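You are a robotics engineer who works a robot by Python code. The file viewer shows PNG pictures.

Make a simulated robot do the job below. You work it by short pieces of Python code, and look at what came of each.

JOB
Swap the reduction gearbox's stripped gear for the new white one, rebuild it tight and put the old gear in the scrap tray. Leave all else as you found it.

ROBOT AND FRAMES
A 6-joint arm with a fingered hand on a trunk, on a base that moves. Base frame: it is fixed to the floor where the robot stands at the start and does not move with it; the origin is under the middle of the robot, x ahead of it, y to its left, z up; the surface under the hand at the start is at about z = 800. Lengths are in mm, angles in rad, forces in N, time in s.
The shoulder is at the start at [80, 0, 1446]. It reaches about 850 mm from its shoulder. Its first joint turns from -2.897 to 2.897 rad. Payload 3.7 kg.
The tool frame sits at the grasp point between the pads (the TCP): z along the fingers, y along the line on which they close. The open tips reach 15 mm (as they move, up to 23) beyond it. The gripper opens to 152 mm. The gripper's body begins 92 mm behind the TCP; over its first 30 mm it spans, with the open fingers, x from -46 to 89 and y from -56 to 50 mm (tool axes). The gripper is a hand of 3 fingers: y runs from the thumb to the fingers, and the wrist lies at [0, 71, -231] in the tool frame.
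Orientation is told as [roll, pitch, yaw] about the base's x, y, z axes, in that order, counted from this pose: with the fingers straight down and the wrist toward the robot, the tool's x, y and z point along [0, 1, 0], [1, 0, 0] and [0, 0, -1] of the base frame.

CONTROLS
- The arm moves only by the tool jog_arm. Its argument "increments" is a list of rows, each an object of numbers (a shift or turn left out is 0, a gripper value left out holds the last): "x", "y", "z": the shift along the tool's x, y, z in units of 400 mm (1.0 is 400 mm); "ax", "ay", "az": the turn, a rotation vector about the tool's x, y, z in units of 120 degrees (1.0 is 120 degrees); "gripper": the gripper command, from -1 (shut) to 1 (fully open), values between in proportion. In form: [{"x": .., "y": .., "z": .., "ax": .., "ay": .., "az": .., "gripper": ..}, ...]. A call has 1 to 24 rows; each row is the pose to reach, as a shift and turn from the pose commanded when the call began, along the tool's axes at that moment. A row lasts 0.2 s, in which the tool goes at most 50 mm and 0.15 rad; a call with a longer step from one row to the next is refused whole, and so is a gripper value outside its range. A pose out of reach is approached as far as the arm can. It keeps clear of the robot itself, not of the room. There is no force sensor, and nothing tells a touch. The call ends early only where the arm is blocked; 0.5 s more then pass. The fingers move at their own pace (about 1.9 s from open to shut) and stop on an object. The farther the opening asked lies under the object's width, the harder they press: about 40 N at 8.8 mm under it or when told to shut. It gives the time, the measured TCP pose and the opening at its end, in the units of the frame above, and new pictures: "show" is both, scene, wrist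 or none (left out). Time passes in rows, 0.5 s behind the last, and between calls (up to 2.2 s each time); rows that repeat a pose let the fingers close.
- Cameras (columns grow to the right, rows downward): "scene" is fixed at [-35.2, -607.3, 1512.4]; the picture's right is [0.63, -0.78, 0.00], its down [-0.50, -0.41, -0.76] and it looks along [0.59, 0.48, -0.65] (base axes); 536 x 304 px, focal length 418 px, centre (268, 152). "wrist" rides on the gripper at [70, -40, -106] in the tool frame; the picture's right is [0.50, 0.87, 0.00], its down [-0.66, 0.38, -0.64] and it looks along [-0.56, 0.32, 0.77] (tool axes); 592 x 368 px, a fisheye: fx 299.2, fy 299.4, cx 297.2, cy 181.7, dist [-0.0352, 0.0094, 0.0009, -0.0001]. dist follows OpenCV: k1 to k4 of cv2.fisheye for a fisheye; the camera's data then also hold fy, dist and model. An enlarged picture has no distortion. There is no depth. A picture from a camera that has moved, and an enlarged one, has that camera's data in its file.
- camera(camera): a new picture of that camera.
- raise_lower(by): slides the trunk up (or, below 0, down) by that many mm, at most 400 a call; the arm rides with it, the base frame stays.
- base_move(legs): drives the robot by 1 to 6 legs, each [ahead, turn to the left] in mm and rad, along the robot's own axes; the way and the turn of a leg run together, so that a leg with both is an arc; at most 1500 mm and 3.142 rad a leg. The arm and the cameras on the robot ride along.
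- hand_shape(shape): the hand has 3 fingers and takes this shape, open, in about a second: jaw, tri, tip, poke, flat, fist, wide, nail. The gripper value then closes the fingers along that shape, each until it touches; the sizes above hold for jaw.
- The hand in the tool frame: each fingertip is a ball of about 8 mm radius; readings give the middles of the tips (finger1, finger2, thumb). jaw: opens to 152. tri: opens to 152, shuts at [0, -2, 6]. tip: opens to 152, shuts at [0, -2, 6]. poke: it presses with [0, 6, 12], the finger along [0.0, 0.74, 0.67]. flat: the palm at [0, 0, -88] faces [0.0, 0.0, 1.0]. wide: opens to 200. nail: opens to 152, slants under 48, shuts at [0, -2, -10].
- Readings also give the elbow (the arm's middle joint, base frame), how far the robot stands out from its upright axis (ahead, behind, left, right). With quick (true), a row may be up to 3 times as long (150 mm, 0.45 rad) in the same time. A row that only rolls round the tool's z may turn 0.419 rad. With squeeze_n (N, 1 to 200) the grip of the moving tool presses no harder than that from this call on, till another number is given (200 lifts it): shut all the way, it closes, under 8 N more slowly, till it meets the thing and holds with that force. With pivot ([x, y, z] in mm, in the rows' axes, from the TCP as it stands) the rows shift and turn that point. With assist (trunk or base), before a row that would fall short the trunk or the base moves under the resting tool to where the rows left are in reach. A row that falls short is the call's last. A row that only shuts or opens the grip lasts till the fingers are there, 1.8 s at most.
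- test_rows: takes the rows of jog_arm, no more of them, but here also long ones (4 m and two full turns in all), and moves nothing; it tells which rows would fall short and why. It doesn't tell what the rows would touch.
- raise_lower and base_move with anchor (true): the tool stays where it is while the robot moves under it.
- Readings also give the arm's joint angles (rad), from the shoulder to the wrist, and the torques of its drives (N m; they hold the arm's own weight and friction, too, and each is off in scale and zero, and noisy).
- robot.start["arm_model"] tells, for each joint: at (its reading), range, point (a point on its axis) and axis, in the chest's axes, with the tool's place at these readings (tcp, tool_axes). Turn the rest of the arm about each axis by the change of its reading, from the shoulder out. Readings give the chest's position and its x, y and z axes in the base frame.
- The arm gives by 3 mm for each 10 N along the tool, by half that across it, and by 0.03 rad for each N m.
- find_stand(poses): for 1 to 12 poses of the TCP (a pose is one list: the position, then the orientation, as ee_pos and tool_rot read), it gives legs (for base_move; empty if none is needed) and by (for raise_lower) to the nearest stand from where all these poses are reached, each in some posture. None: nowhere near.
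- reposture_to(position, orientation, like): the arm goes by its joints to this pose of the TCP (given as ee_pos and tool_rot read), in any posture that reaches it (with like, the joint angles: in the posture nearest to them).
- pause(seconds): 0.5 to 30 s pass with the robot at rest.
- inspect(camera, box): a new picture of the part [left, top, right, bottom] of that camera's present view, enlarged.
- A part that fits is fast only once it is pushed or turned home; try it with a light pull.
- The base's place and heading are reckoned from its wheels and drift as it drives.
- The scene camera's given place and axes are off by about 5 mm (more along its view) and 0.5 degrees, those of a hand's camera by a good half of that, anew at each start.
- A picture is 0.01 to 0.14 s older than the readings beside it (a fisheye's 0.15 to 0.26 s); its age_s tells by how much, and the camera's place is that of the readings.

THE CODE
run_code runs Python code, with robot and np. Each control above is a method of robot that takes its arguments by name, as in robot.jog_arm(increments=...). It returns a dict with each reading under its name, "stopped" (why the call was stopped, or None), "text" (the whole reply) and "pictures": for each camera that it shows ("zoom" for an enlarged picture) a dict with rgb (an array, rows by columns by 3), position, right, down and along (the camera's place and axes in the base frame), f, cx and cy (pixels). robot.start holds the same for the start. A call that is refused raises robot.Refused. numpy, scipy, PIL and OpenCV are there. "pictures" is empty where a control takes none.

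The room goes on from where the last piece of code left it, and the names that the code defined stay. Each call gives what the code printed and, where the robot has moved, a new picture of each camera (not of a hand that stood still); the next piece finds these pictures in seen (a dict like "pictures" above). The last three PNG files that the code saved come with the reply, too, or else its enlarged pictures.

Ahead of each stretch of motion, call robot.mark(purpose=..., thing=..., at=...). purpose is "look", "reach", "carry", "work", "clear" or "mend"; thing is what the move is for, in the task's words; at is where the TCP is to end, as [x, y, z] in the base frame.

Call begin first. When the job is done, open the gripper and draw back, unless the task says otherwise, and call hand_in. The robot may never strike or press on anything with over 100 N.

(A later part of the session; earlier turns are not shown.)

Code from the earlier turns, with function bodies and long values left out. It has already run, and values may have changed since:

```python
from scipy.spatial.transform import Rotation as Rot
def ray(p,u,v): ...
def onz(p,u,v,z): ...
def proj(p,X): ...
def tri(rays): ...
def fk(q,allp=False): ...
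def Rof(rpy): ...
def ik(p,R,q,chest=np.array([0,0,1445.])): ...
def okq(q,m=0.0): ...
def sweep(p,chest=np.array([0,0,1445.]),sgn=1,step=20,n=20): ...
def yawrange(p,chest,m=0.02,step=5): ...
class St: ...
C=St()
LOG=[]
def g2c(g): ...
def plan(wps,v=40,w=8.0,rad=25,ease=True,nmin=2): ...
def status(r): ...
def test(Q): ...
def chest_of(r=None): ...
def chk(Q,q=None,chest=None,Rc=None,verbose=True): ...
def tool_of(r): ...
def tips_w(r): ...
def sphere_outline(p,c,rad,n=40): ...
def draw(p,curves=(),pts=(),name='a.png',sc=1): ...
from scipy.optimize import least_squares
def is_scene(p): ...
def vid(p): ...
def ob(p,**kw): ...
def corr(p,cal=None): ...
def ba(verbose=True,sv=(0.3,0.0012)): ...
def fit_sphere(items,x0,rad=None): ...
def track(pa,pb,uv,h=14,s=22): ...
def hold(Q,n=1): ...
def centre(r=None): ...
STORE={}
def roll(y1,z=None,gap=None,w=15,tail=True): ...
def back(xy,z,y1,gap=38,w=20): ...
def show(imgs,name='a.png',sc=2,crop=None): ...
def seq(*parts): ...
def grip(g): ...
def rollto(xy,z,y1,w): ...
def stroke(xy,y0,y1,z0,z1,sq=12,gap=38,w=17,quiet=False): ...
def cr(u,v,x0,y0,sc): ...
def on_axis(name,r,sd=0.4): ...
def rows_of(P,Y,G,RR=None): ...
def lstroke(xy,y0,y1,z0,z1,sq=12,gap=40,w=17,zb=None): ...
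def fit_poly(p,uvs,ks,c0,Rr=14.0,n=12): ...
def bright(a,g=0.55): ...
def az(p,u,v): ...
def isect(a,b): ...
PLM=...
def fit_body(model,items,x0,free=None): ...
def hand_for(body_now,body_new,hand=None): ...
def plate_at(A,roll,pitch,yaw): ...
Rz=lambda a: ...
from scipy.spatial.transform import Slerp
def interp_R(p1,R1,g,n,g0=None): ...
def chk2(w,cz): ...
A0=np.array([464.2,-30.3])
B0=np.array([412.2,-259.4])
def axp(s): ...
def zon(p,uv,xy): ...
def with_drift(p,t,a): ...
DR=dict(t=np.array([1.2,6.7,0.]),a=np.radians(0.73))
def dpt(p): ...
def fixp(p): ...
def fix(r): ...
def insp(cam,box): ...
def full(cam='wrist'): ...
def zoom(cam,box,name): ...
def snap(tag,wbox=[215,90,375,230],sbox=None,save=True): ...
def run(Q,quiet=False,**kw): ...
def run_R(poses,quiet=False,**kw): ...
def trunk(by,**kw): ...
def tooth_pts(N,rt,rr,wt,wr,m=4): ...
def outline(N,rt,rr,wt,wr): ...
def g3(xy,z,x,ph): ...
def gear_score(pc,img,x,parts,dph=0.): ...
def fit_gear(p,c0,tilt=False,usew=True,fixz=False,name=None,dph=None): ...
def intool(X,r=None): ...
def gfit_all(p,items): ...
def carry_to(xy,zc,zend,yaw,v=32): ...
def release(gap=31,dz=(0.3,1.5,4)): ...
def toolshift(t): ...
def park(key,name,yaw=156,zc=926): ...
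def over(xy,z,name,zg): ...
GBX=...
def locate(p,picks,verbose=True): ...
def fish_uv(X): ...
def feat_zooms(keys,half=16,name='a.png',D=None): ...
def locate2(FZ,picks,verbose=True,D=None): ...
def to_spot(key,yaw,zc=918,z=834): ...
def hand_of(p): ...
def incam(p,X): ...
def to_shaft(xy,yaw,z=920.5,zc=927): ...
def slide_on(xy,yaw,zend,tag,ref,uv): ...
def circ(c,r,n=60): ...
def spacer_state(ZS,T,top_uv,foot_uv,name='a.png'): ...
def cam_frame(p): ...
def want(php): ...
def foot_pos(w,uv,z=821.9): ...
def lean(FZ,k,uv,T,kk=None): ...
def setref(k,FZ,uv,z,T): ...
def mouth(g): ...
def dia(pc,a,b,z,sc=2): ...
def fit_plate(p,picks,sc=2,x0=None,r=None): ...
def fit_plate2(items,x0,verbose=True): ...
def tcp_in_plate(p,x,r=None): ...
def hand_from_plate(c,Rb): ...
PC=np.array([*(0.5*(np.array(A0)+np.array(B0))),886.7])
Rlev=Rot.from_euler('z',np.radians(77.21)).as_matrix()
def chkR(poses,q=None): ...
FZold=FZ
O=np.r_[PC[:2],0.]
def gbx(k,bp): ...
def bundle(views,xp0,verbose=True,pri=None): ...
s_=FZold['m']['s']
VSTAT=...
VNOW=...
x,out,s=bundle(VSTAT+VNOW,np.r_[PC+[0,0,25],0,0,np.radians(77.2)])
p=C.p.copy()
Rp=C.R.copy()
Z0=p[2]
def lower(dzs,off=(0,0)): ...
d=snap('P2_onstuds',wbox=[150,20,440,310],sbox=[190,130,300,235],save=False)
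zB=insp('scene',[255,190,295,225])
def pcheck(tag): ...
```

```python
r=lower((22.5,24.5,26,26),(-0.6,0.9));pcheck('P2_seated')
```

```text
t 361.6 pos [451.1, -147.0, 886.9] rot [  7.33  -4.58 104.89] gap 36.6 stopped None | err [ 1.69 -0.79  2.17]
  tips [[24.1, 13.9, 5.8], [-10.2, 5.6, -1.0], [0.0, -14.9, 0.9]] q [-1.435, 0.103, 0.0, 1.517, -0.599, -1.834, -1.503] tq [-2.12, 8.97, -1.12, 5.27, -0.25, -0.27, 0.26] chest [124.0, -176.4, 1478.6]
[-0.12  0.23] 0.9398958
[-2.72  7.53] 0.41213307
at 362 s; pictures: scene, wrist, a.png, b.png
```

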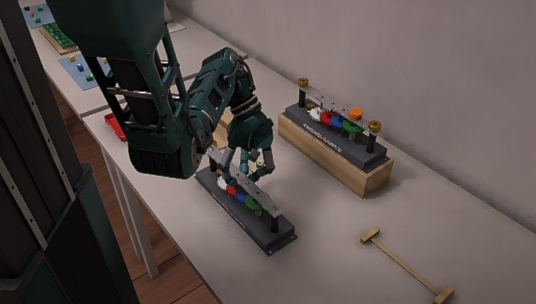

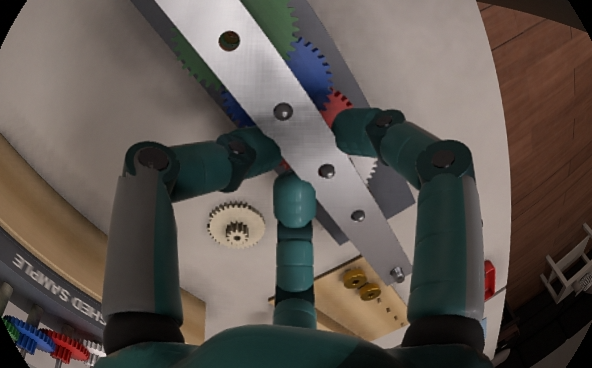

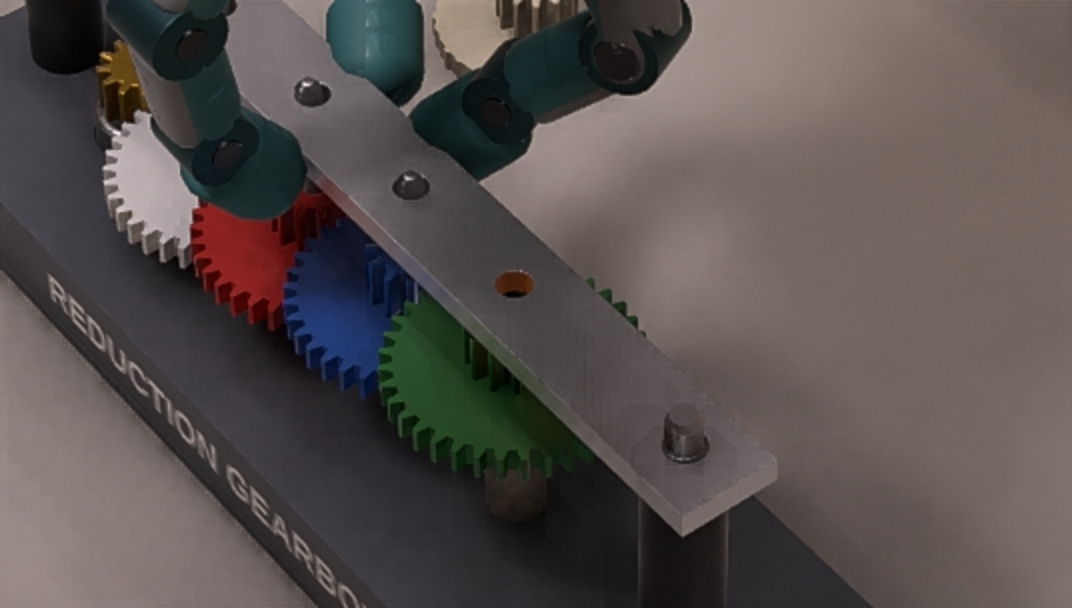

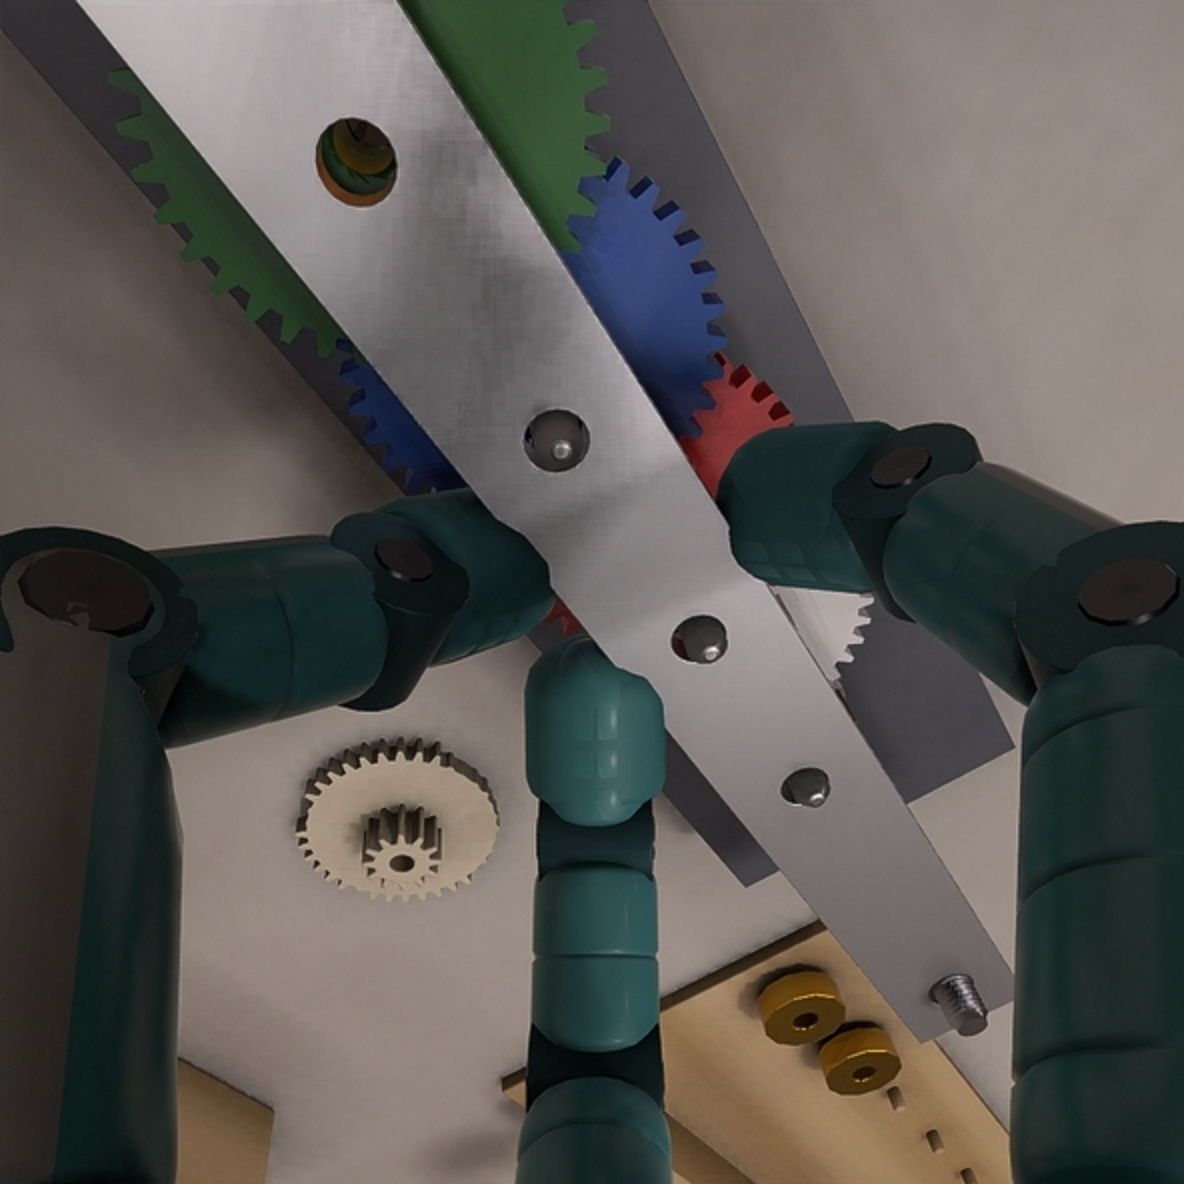

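```python
p=C.p.copy()
robot.mark(purpose='clear',thing='top plate',at=[p[0],p[1],930])
Rl=Rof([0,0,np.radians(107.)]);sl=Slerp([0,1],Rot.from_matrix([Rp,Rl]))
poses=[(p,Rp,39),(p,Rp,44),(p+[0,0,1],Rp,48),(p+[0,0,7],Rp,48),(p+[0,0,22],sl(0.25).as_matrix(),48),(p+[0,0,38],sl(0.7).as_matrix(),46),(p+[0,0,46],Rl,44),(p+[0,0,46],Rl,44),(p+[0,0,46],Rl,44)]
print(chkR(poses))
r=run_R(poses)
d=snap('P2_rel',wbox=[150,20,440,310],sbox=[190,130,300,235],save=False);show([d['w']],'a.png',2);show([d['s']],'b.png',3)
c0,Rc=chest_of();print(c0,Rc[:,0],centre())
def stroke_range(xy,z,chest,Rc,q0=None,m=0.0):
    sh=chest+Rc@np.array([80,0,0]);az=np.degrees(np.arctan2(xy[1]-sh[1],xy[0]-sh[0]));r_=np.hypot(xy[0]-sh[0],xy[1]-sh[1])
    hd=np.arctan2(Rc[1,0],Rc[0,0]);q=np.array([-(np.radians(az)-hd),0.3,0,1.4,-0.5,-1.5,-1.9])
    def go(q,y): return ik(Rc.T@(np.r_[xy,z]-chest),Rc.T@Rof([0,0,np.radians(y)]),q,np.zeros(3))
    q,ok=go(q,az+110);res={}
    for rng in (range(110,185,3),range(110,-185,-3)):
        qq=q.copy()
        for a in rng:
            qq,ok=go(qq,az+a);res[a]=(ok and okq(qq,m),qq.copy())
            if not res[a][0]: break
    g=[a for a in res if res[a][0]]
    return (round(az,1),round(r_),min(g),max(g),round(min(res[a][1][3] for a in g),2)) if g else (az,r_,None)
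for back in (200,210,220,230):
    c=c0-back*Rc[:,0]
    print(back,[stroke_range(np.array(xy),z,c,Rc) for xy in (A0,B0) for z in (904,911)])
    print('   pegs',[stroke_range(np.array(xy),820,c-[0,0,105],Rc) for xy in ((538.4,54.7),(549.2,96.7))],'knob',[stroke_range(np.array((629,54.5)),z,c-[0,0,dz],Rc) for z,dz in ((908,100),(1008,0))])
```

```text
(True, array([-1.52,  0.02,  0.  ,  1.77, -0.72, -1.91, -1.51]))
t 364.3 pos [450.0, -146.5, 933.0] rot [ -0.06  -0.11 107.01] gap 43.4 stopped None | err [ 0.59 -0.29  2.27]
  tips [[26.0, 14.3, 5.7], [-26.1, 15.5, 6.0], [0.0, -29.9, 6.5]] q [-1.517, 0.021, 0.0, 1.778, -0.717, -1.911, -1.518] tq [-2.27, 7.65, -1.13, 4.87, -0.38, -0.16, 0.28] chest [124.1, -176.4, 1478.6]
[ 124.1 -176.4 1478.6] [ 0.58 -0.82  0.  ] (array([ 450.35, -146.3 ]), np.float64(29.97947443293349), array([927.3 , 927.06, 926.44]))
200 [(np.float64(6.7), 412, 32, 173, np.float64(0.78)), (np.float64(6.7), 412, 44, 173, np.float64(0.9)), (np.float64(-26.9), 400, 44, 173, np.float64(0.95)), (np.float64(-26.9), 400, 50, 173, np.float64(1.02))]
   pegs [(np.float64(15.4), 501, 86, 173, np.float64(0.42)), (np.float64(19.5), 524, 104, 173, np.float64(0.4))] knob [(np.float64(13.024098197781814), np.float64(589.0983046523211), None), (np.float64(13.024098197781814), np.float64(589.0983046523211), None)]
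210 [(np.float64(5.5), 417, -172, 173, np.float64(0.61)), (np.float64(5.5), 417, 38, 173, np.float64(0.82)), (np.float64(-27.6), 409, 35, 173, np.float64(0.82)), (np.float64(-27.6), 409, 44, 173, np.float64(0.92))]
   pegs [(np.float64(14.3), 505, 89, 173, np.float64(0.43)), (np.float64(18.5), 527, 107, 173, np.float64(0.43))] knob [(np.float64(12.128811154515923), np.float64(592.9332603384568), None), (np.float64(12.128811154515923), np.float64(592.9332603384568), None)]
220 [(np.float64(4.3), 422, -172, 173, np.float64(0.52)), (np.float64(4.3), 422, 20, 173, np.float64(0.66)), (np.float64(-28.2), 418, -172, 173, np.float64(0.59)), (np.float64(-28.2), 418, 35, 173, np.float64(0.78))]
   pegs [(np.float64(13.3), 508, 92, 173, np.float64(0.43)), (np.float64(17.4), 530, 107, 173, np.float64(0.31))] knob [(np.float64(11.245243208625), np.float64(596.9111075285376), None), (np.float64(11.245243208625), np.float64(596.9111075285376), None)]
230 [(np.float64(3.1), 427, -172, 173, np.float64(0.4)), (np.float64(3.1), 427, -172, 173, np.float64(0.52)), (np.float64(-28.8), 427, -172, 173, np.float64(0.39)), (np.float64(-28.8), 427, -172, 173, np.float64(0.51))]
   pegs [(np.float64(12.2), 512, 95, 173, np.float64(0.43)), (np.float64(16.4), 533, 110, 173, np.float64(0.34))] knob [(np.float64(10.373577682867033), np.float64(601.0290090921558), None), (np.float64(10.373577682867033), np.float64(601.0290090921558), None)]
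at 364 s; pictures: scene, wrist, a.png, b.png
```

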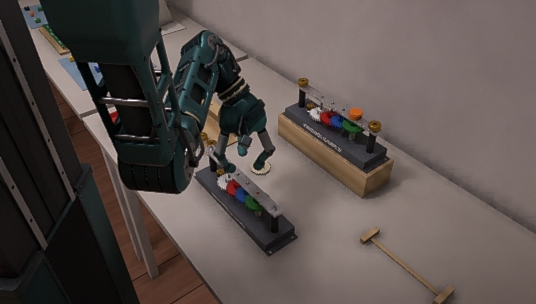

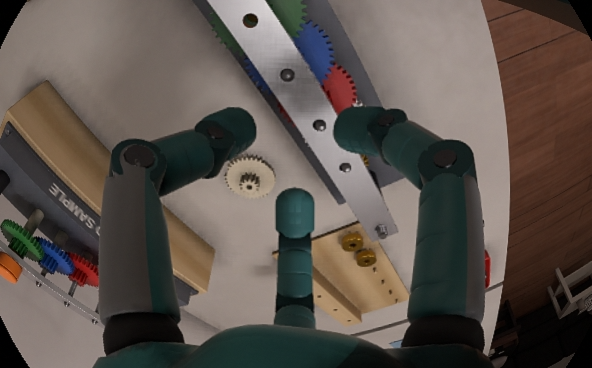

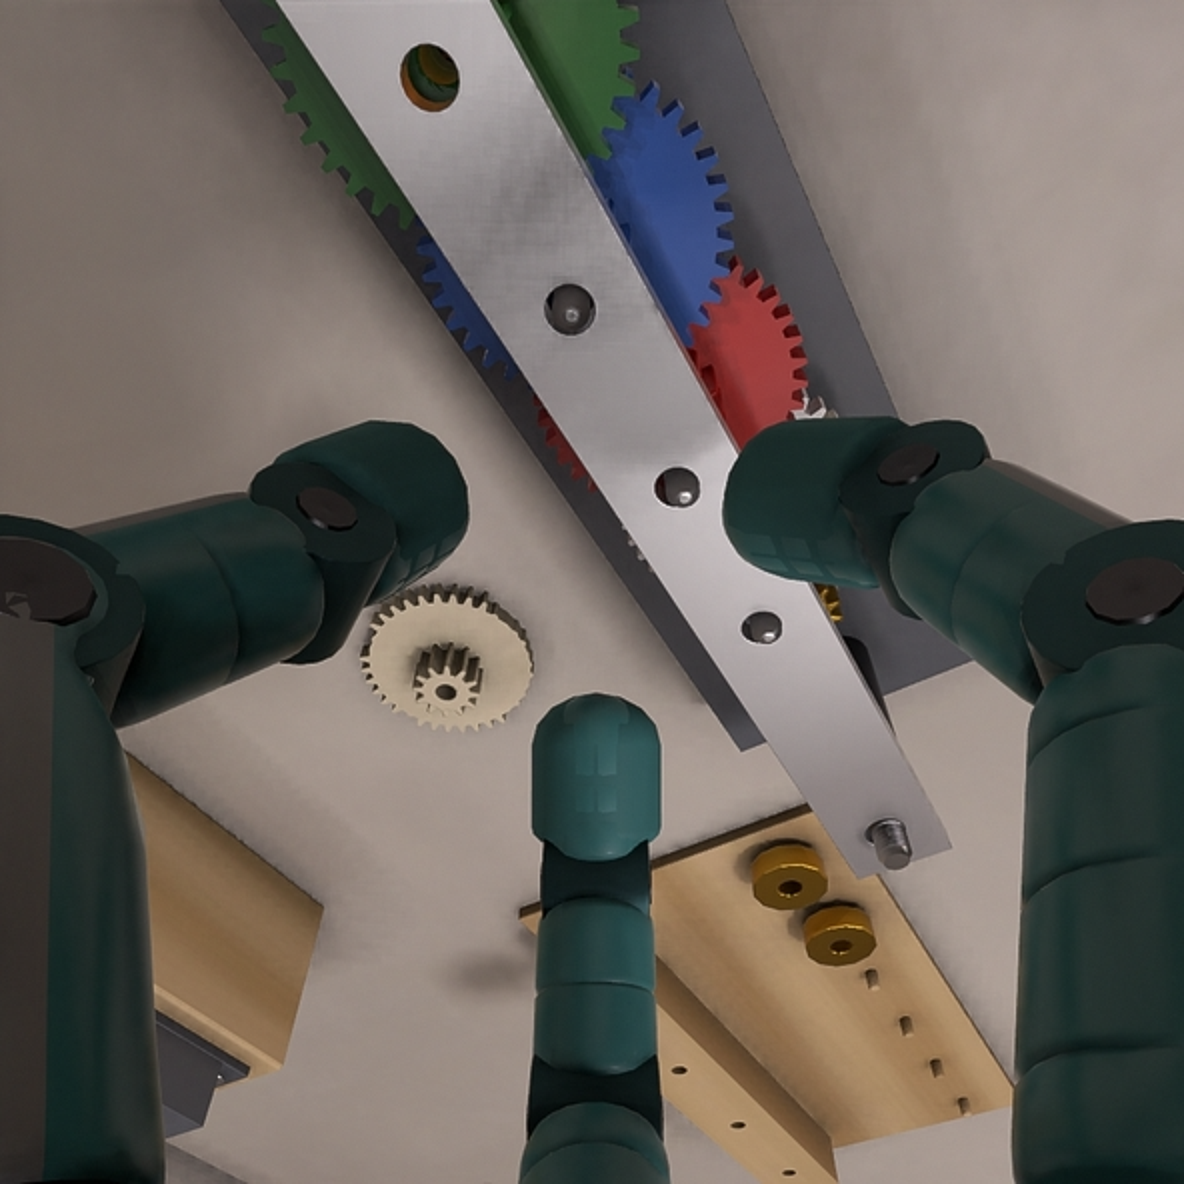

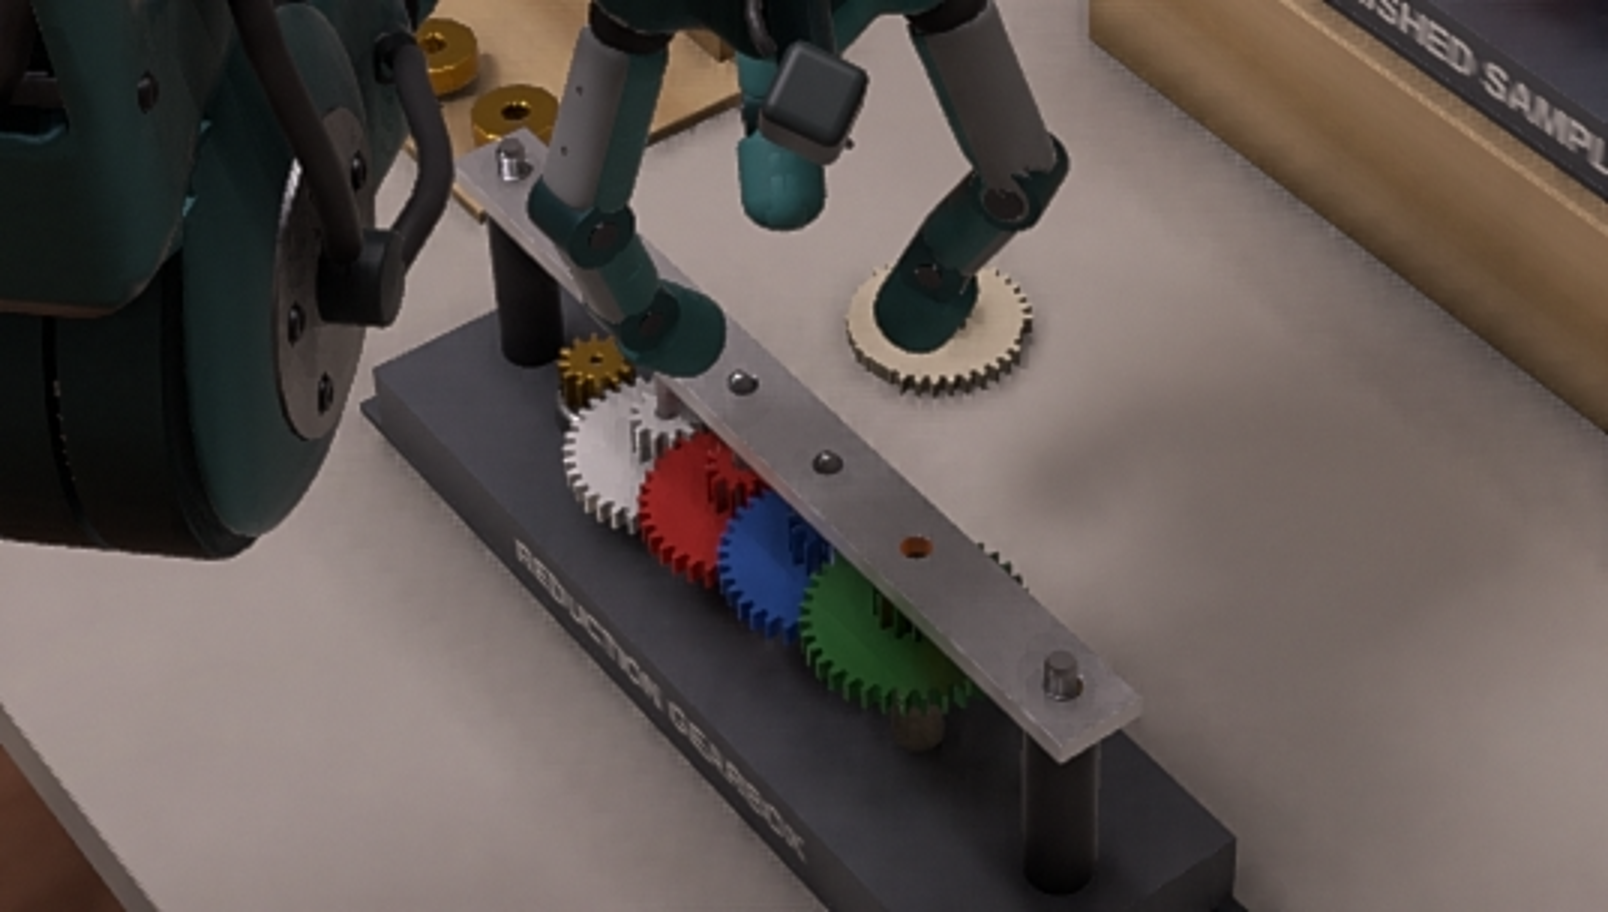

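```python
w=STORE['P2_rel']['w'];pc=corr(w)
NUTS={'nA':onz(pc,791/2,887/2,815),'nB':onz(pc,841/2,946/2,815),'sA':onz(pc,896/2,857/2,895.4),'og':onz(pc,445/2,691/2,815)};print(NUTS)
for r_ in (415,420,425,430,435,440,450):
    row=[]
    for cz in (1479,1470,1460,1450,1440,1430):
        c=np.array([-80.,0,cz]);ok=[stroke_range(np.array([r_,0.]),z,c,np.eye(3)) for z in (904,910)]
        row.append('%d:%s'%(cz,'ok %.2f'%ok[0][4] if all(o[2] is not None and o[2]<-160 for o in ok) else '--'))
    print(r_,row)
before=dict(p=C.p.copy(),R=C.R.copy(),r=C.last)
c0,Rc=chest_of()
robot.mark(purpose='reach',thing='thumb nut (new stand)',at=list(C.p-230*Rc[:,0]))
r=fix(robot.base_move(legs=[[-230,0]]));C.last=r;LOG.append({k:v for k,v in r.items() if k!='pictures'});print(r['text'])
print(r['ee_pos'],r['tool_rot'],r['chest position'])
```

```text
{'nA': array([542.77,  58.45, 815.  ]), 'nB': array([550.39, 102.77, 815.  ]), 'sA': array([465.01, -28.64, 895.4 ]), 'og': array([563.67, -93.12, 815.  ])}
415 ['1479:--', '1470:--', '1460:--', '1450:--', '1440:--', '1430:--']
420 ['1479:--', '1470:--', '1460:--', '1450:--', '1440:--', '1430:--']
425 ['1479:ok 0.45', '1470:--', '1460:--', '1450:--', '1440:--', '1430:--']
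430 ['1479:--', '1470:ok 0.48', '1460:--', '1450:--', '1440:--', '1430:--']
435 ['1479:--', '1470:ok 0.28', '1460:--', '1450:--', '1440:--', '1430:--']
440 ['1479:--', '1470:--', '1460:ok 0.37', '1450:--', '1440:--', '1430:--']
450 ['1479:--', '1470:--', '1460:--', '1450:--', '1440:--', '1430:--']
time_s: 366.7
ee_pos: [317.5, 35.0, 932.2]
tool_rot: [-0.005, 0.002, 1.854]
finger_gap: 44.4
shape: jaw
fingertips: [[26.0, 14.3, 5.7], [-26.1, 15.5, 6.0], [0.0, -29.9, 6.5]]
joint angles: [-1.522, 0.021, 0.0, 1.778, -0.721, -1.913, -1.513]
joint torques: [-2.6, 7.53, -1.28, 5.25, -0.39, -0.11, 0.3]
elbow: [70.4, -33.1, 1136.8]
trunk travel left (down, up): [-839.0, 1.0]
robot x, y, heading: [-10.3, 11.2, -0.971]
stands out: [268.0, 268.0, 354.0, 304.0]
chest position: [-7.2, 9.6, 1480.1]
chest axes: [[0.5647, -0.8253, -0.0006], [0.8253, 0.5647, -0.0001], [0.0004, -0.0004, 1.0]]
[318.9, 40.8, 932.2] [-0.005, 0.002, np.float64(1.8667409035395588)] [-5.5, 11.3, 1480.1]
at 367 s; pictures: scene, wrist
```

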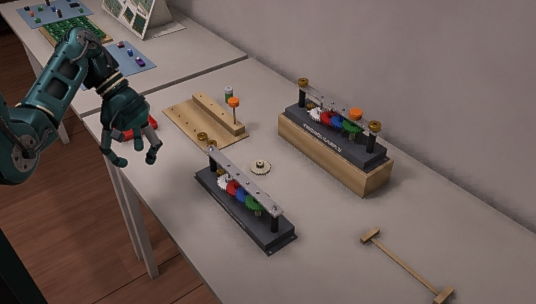

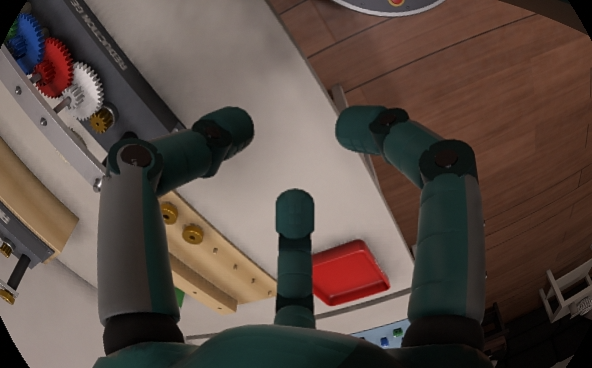

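```python
GBX['nA']=(541.9,56.3,815);GBX['nB']=(549.7,100.3,815)
FZ=feat_zooms(['m','t2','sA','nA'],name='a.png');FZ.update(feat_zooms(['nB','t1','t3','bA1'],name='b.png'))
zs=insp('scene',[190,125,300,245]);show([zs],'c.png',3);STORE['plate_on']=zs
```

```text
at 367 s; pictures: a.png, b.png, c.png
```

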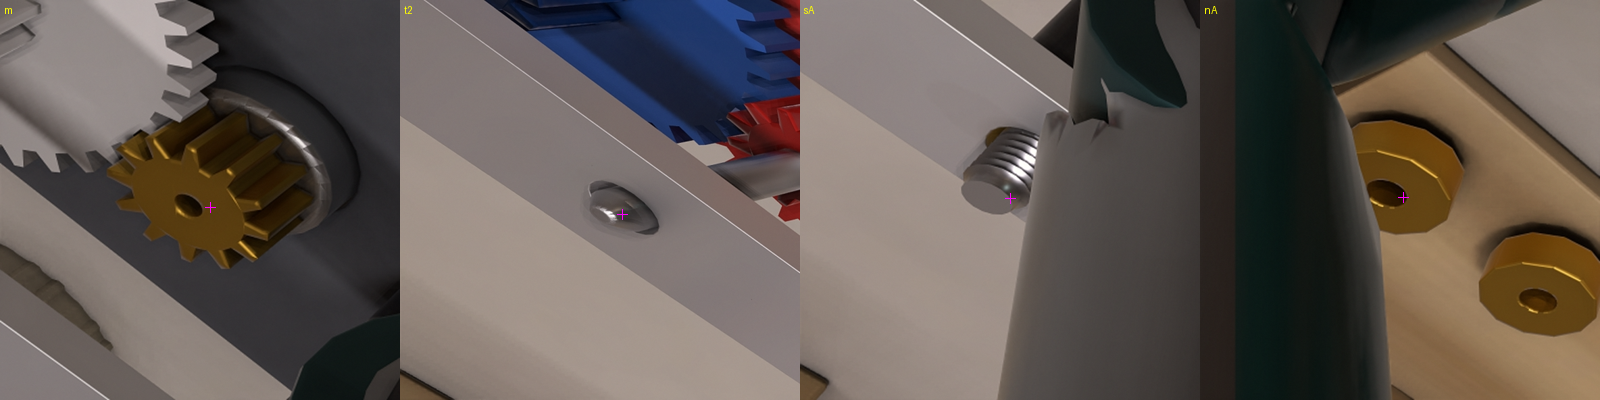

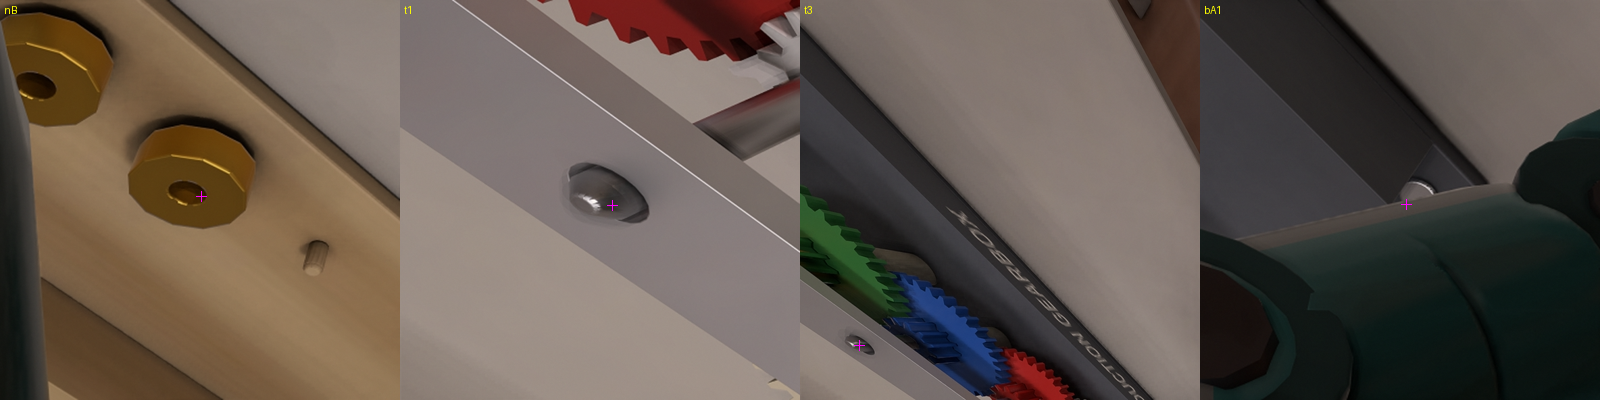

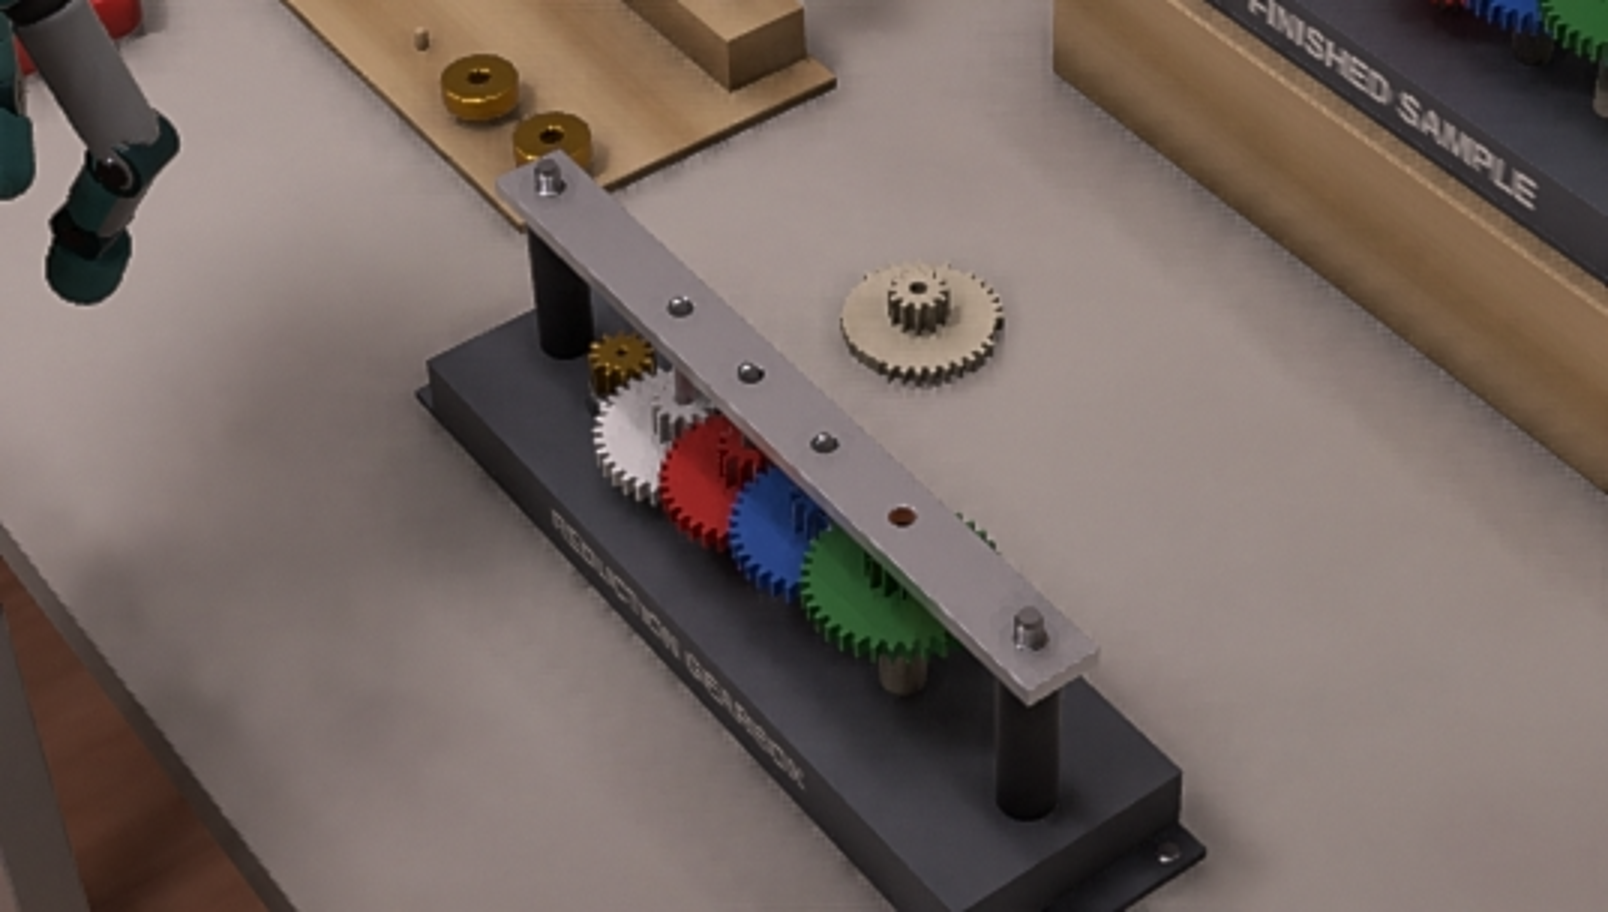

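```python
T=locate2(FZ,{'m':(189,206),'t2':(205,212),'sA':(187,196),'nA':(185,193),'nB':(187,192),'t1':(190,205)})
dlt=T([[450,-50,860]])[0]-[450,-50,860];print(dlt)
DR['t']=DR['t']-np.r_[dlt[:2],0]
C.last=fix({**C.last,'ee_pos':C.last['raw'][0],'tool_rot':C.last['raw'][1],'chest position':C.last['raw'][2],'chest axes':C.last['raw'][3],'pictures':{}})
print(C.last['ee_pos'],C.last['tool_rot'],C.last['chest position'],DR)
C.p=np.array(C.last['ee_pos'])-[0,0,1.3];C.yaw=107.0;C.R=Rof([0,0,np.radians(107.)])
c0,Rc=chest_of()
print([stroke_range(np.array(xy),z,c0,Rc) for xy in (A0,B0) for z in (903,905,910)])
sc_=corr(STORE['plate_on']);U=lambda u,v:((u+.5)/3-.5,(v+.5)/3-.5)
for k,uv in (('h4',(902,516)),('cBn',(1031,693)),('cBf',(1099,649)),('cAn',(497,180)),('cAf',(558,148))):
    print(k,(onz(sc_,*U(*uv),886.7)-(PC+Rlev@np.array(PLM[k]))).round(1))
print('sB',onz(sc_,*U(1029,615),895.4)-gbx('sB',(40,137,822,0,0)),'sA',onz(sc_,*U(546,168),895.4)-gbx('sA',(40,137,822,0,0)))
print('nuts',onz(sc_,*U(552,135),815),onz(sc_,*U(479,77),815))
for k in ('A_overpeg','A_onpeg3','B_onpeg'):
    print(k,STORE[k]['r']['ee_pos'],STORE[k]['r']['tool_rot'],STORE[k]['r']['finger_gap'],STORE[k]['r']['fingertips'],STORE[k]['w']['f'])
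show([STORE['A14_end']['w'],STORE['A_overpeg']['w'],STORE['B_onpeg']['w']],'a.png',1)
```

```text
shift [ 2.76 -2.47 -0.79] rot [-0.13  0.1  -0.21] res px [-0.5 -1.6  0.2  2.1  0.8 -0.5  2.9  0.9 -2.5  1.5 -0.7 -1. ]
[ 2.69 -2.34 -0.69]
[316.2, 43.1, 932.2] [-0.005, 0.002, np.float64(1.8667409035395588)] [-8.2, 13.6, 1480.1] {'t': array([1.01, 9.84, 0.  ]), 'a': np.float64(0.012740903539558606)}
[(np.float64(2.9), 427, -172, 173, np.float64(0.33)), (np.float64(2.9), 427, -172, 173, np.float64(0.39)), (np.float64(2.9), 427, -172, 173, np.float64(0.48)), (np.float64(-29.0), 428, 8, 173, np.float64(0.29)), (np.float64(-29.0), 428, -172, 173, np.float64(0.34)), (np.float64(-29.0), 428, -172, 173, np.float64(0.46))]
h4 [0.7 0.2 0. ]
cBn [ 0.3 -1.3  0. ]
cBf [ 0.1 -0.4  0. ]
cAn [ 0.7 -0.9  0. ]
cAf [0.3 1.  0. ]
sB [0.19 0.22 0.  ] sA [-1.27 -0.35  0.  ]
nuts [541.95  55.35 815.  ] [548.9   99.01 815.  ]
A_overpeg [538.6, 53.9, 849.4] [0.006, -0.005, 2.355] 23.1 [[16.1, 9.0, 6.8], [-17.1, 10.0, 6.6], [0.6, -18.9, 6.0]] 818.4
A_onpeg3 [538.4, 54.3, 821.1] [0.003, 0.0, 2.353] 23.5 [[16.1, 9.0, 6.8], [-16.4, 9.4, 6.4], [-0.4, -18.9, 4.9]] 1039.3
B_onpeg [549.2, 96.1, 821.6] [-0.003, 0.003, 2.387] 22.0 [[16.9, 8.7, 6.0], [-16.1, 10.2, 6.8], [-0.2, -19.6, 5.8]] 1019.3
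at 367 s; pictures: a.png
```

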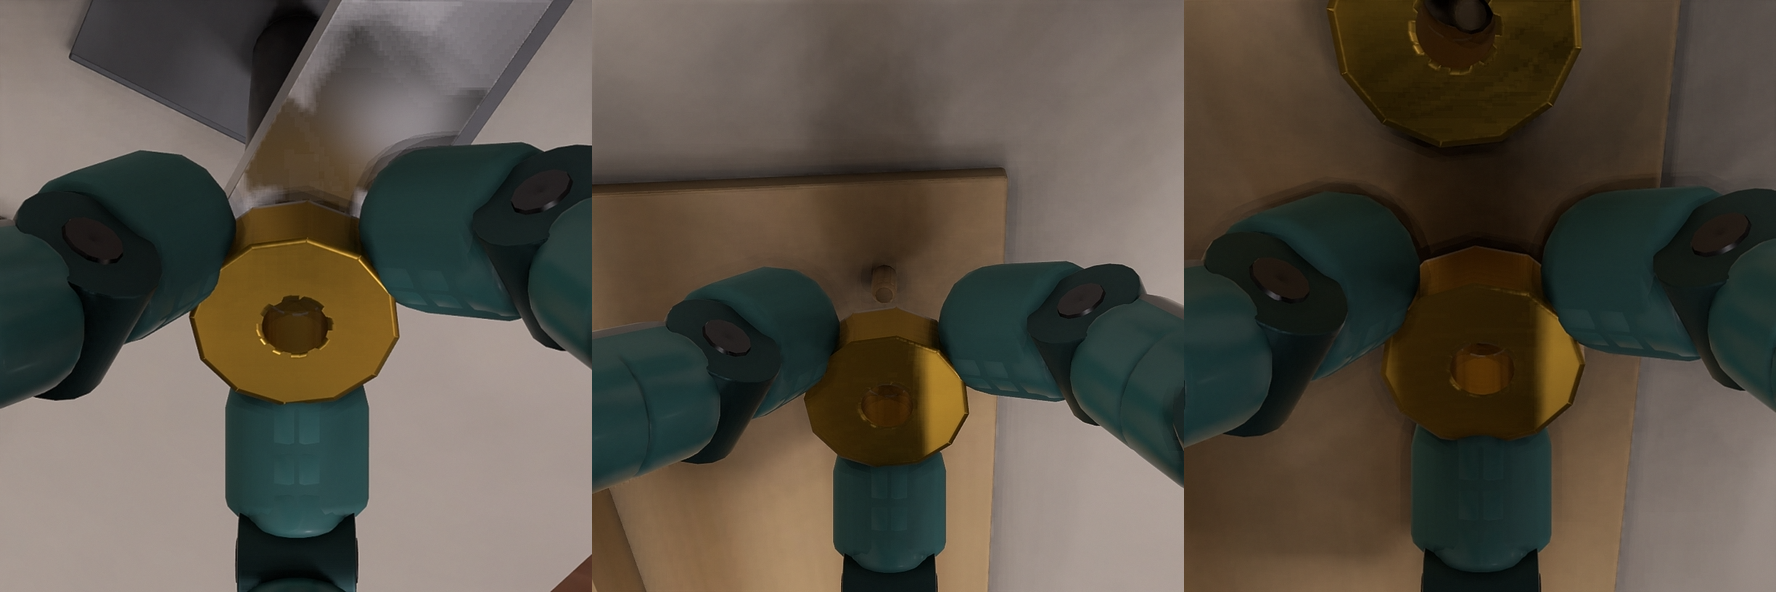

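```python
NBp=np.array([549.0,98.6])
Q=plan([(NBp[0]-60,NBp[1]-14,955,132,38),(*NBp,955,138,38)],v=42,w=8,rad=30);print(Q.round(1));assert chk(Q,verbose=False)[0]
robot.mark(purpose='reach',thing='thumb nut',at=[*NBp,821])
run(Q)
r=trunk(-115)
d=snap('N1_over',wbox=[225,70,365,210],sbox=[185,115,235,155],save=False);show([d['w']],'a.png',2);show([d['s']],'b.png',2)
```

```text
[[339.4  48.7 934.1 110.4  43.2]
 [378.1  58.  939.5 116.   41.9]
 [416.8  67.3 944.9 121.5  40.5]
 [455.4  76.5 950.3 127.1  39.2]
 [494.3  85.8 954.4 132.3  38.2]
 [533.4  95.  955.  136.4  38. ]
 [549.   98.6 955.  138.   38. ]]
t 368.5 pos [550.0, 98.9, 957.8] rot [  0.     0.23 138.07] gap 37.8 stopped None | err [1.  0.3 2.8]
  tips [[23.8, 14.3, 5.7], [-24.1, 14.2, 5.8], [-0.5, -26.9, 6.2]] q [-1.365, 0.672, 0.0, 0.859, -0.661, -1.265, -1.885] tq [-2.38, 16.05, -1.51, 5.49, -0.26, 0.15, 0.2] chest [-9.7, 15.0, 1479.2]
t 370.4 pos [548.2, 97.9, 843.5] rot [ -0.11   0.23 138.01] gap 37.8 stopped None | err [-0.8 -0.7  3.5]
  tips [[23.8, 14.3, 5.7], [-24.1, 14.2, 5.8], [-0.5, -26.9, 6.2]] q [-1.365, 0.667, 0.0, 0.867, -0.661, -1.267, -1.885] tq [-2.51, 16.53, -1.51, 5.12, -0.42, 0.16, 0.31] chest [-9.5, 13.9, 1364.6]
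at 370 s; pictures: scene, wrist, a.png, b.png
```

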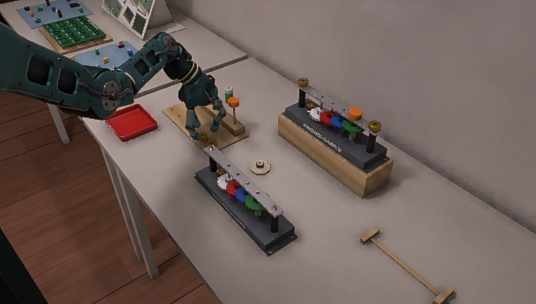

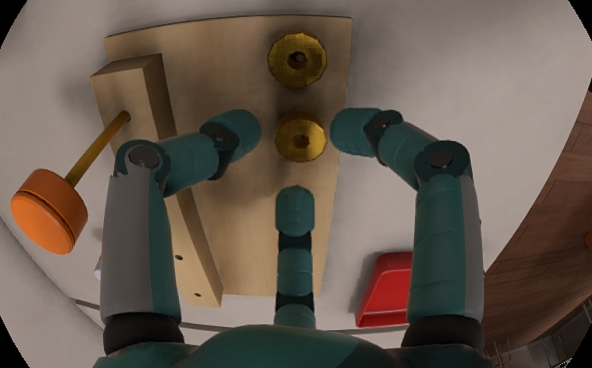

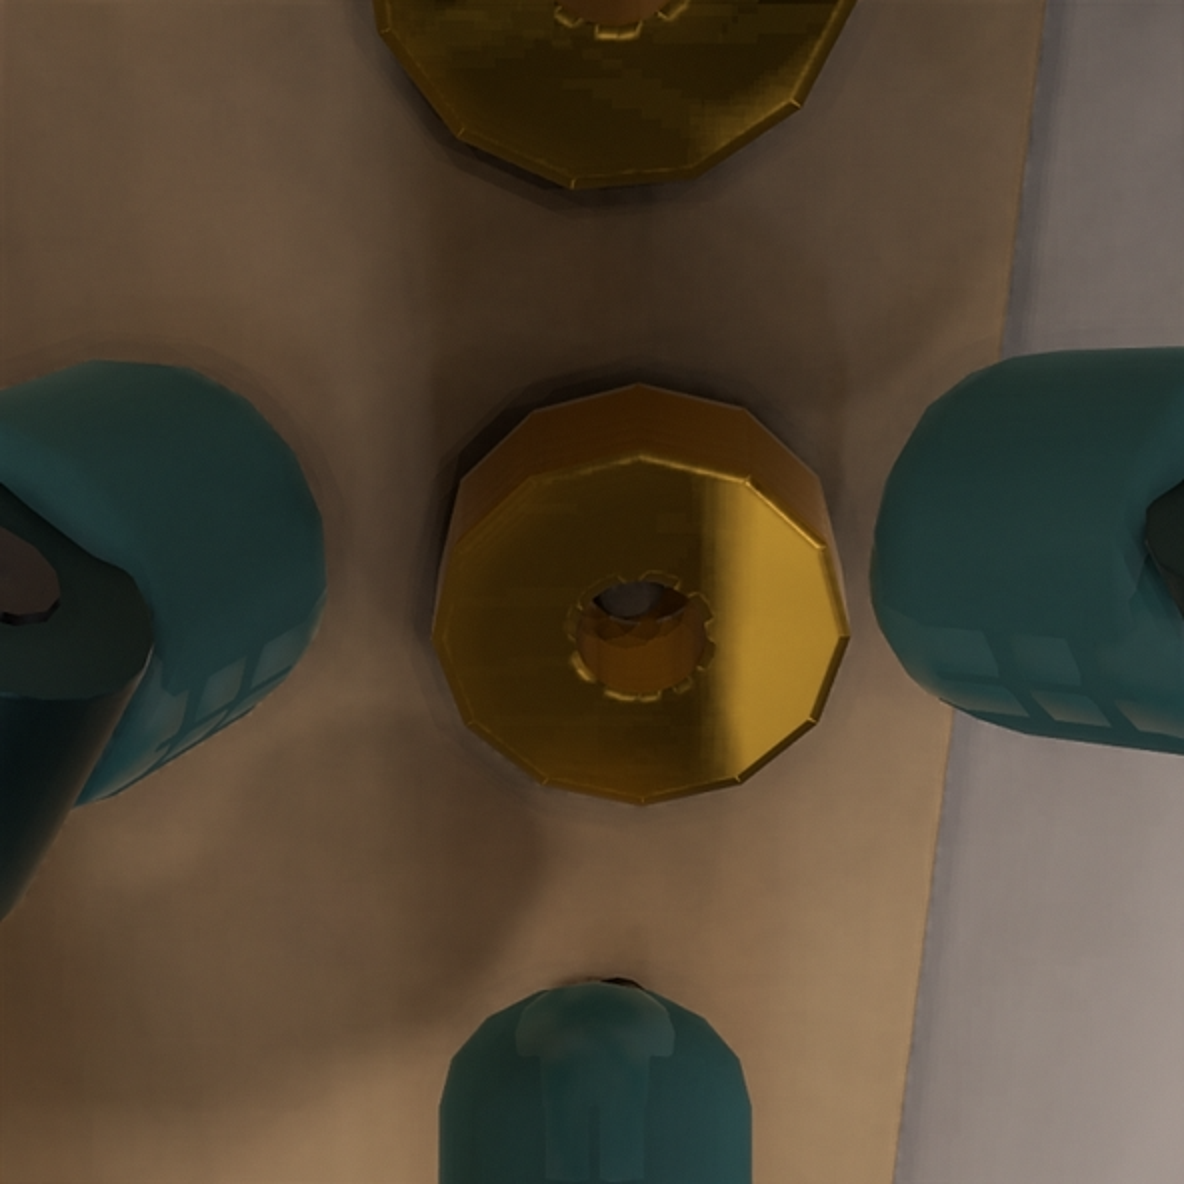

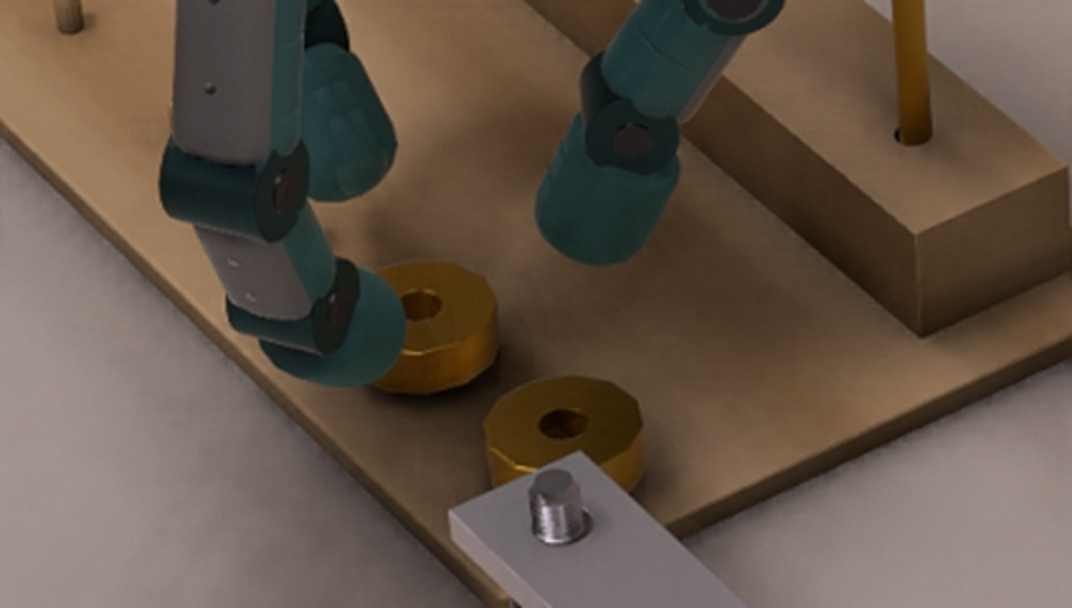

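```python
def nut_fit(w,uvs,ks,sc=2,z0=None):
    pc=corr(w);U=(np.array(uvs,float)+.5)/sc-.5
    c0=onz(pc,*U.mean(0),z0 if z0 else w['position'][2]-112)
    best=None
    for sg in (1,-1):
        try:
            o=fit_poly(pc,U,sg*np.array(ks),c0)
            if best is None or o[3]<best[3]: best=o
        except Exception as e: pass
    c,n,ang,rms=best;print('nut',c.round(2),'normal',n.round(3),'phase',round(ang%30,1),'rms',round(rms,2),'in hand',incam(w,c).round(2));return best
w=STORE['N1_over']['w']
o=nut_fit(w,[(749,478),(824,547),(849,637),(816,721),(740,781),(642,803),(543,783),(468,724),(432,638)],range(9),z0=815)
print(incam(w,onz(corr(w),641/2,638/2,815)),hand_of(w)[0])
```

```text
nut [546.19 102.11 814.17] normal [0.01 0.02 1.  ] phase 19.1 rms 0.48 in hand [-0.83  4.47 28.09]
[-0.38  4.28 27.26] [548.83  98.54 842.28]
at 370 s; pictures: none, as the robot has not moved
```

```python
xy=C.p[:2]+[-2.7,3.2];z=818.8;Y=138
Q=np.array([[*xy,833,Y,38],[*xy,824,Y,38],[*xy,z,Y,38],[*xy,z,Y,38]]+[[*xy,z,Y,0]]*4);assert chk(Q,verbose=False)[0]
r=run(Q,squeeze_n=12)
d=snap('N1_grip',wbox=[225,85,365,225],save=False);show([d['w']],'a.png',2)
```

```text
t 372.9 pos [547.5, 102.0, 822.5] rot [ -0.23   0.23 138.13] gap 22.4 stopped None | err [1.2 0.2 3.7]
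  tips [[16.8, 9.9, 6.5], [-15.8, 8.8, 5.1], [-0.2, -17.8, 6.0]] q [-1.374, 0.689, 0.0, 0.742, -0.688, -1.189, -1.808] tq [-3.52, 15.28, -1.15, 4.66, 0.15, -0.22, 0.21] chest [-9.1, 13.7, 1364.5]
at 373 s; pictures: scene, wrist, a.png
```

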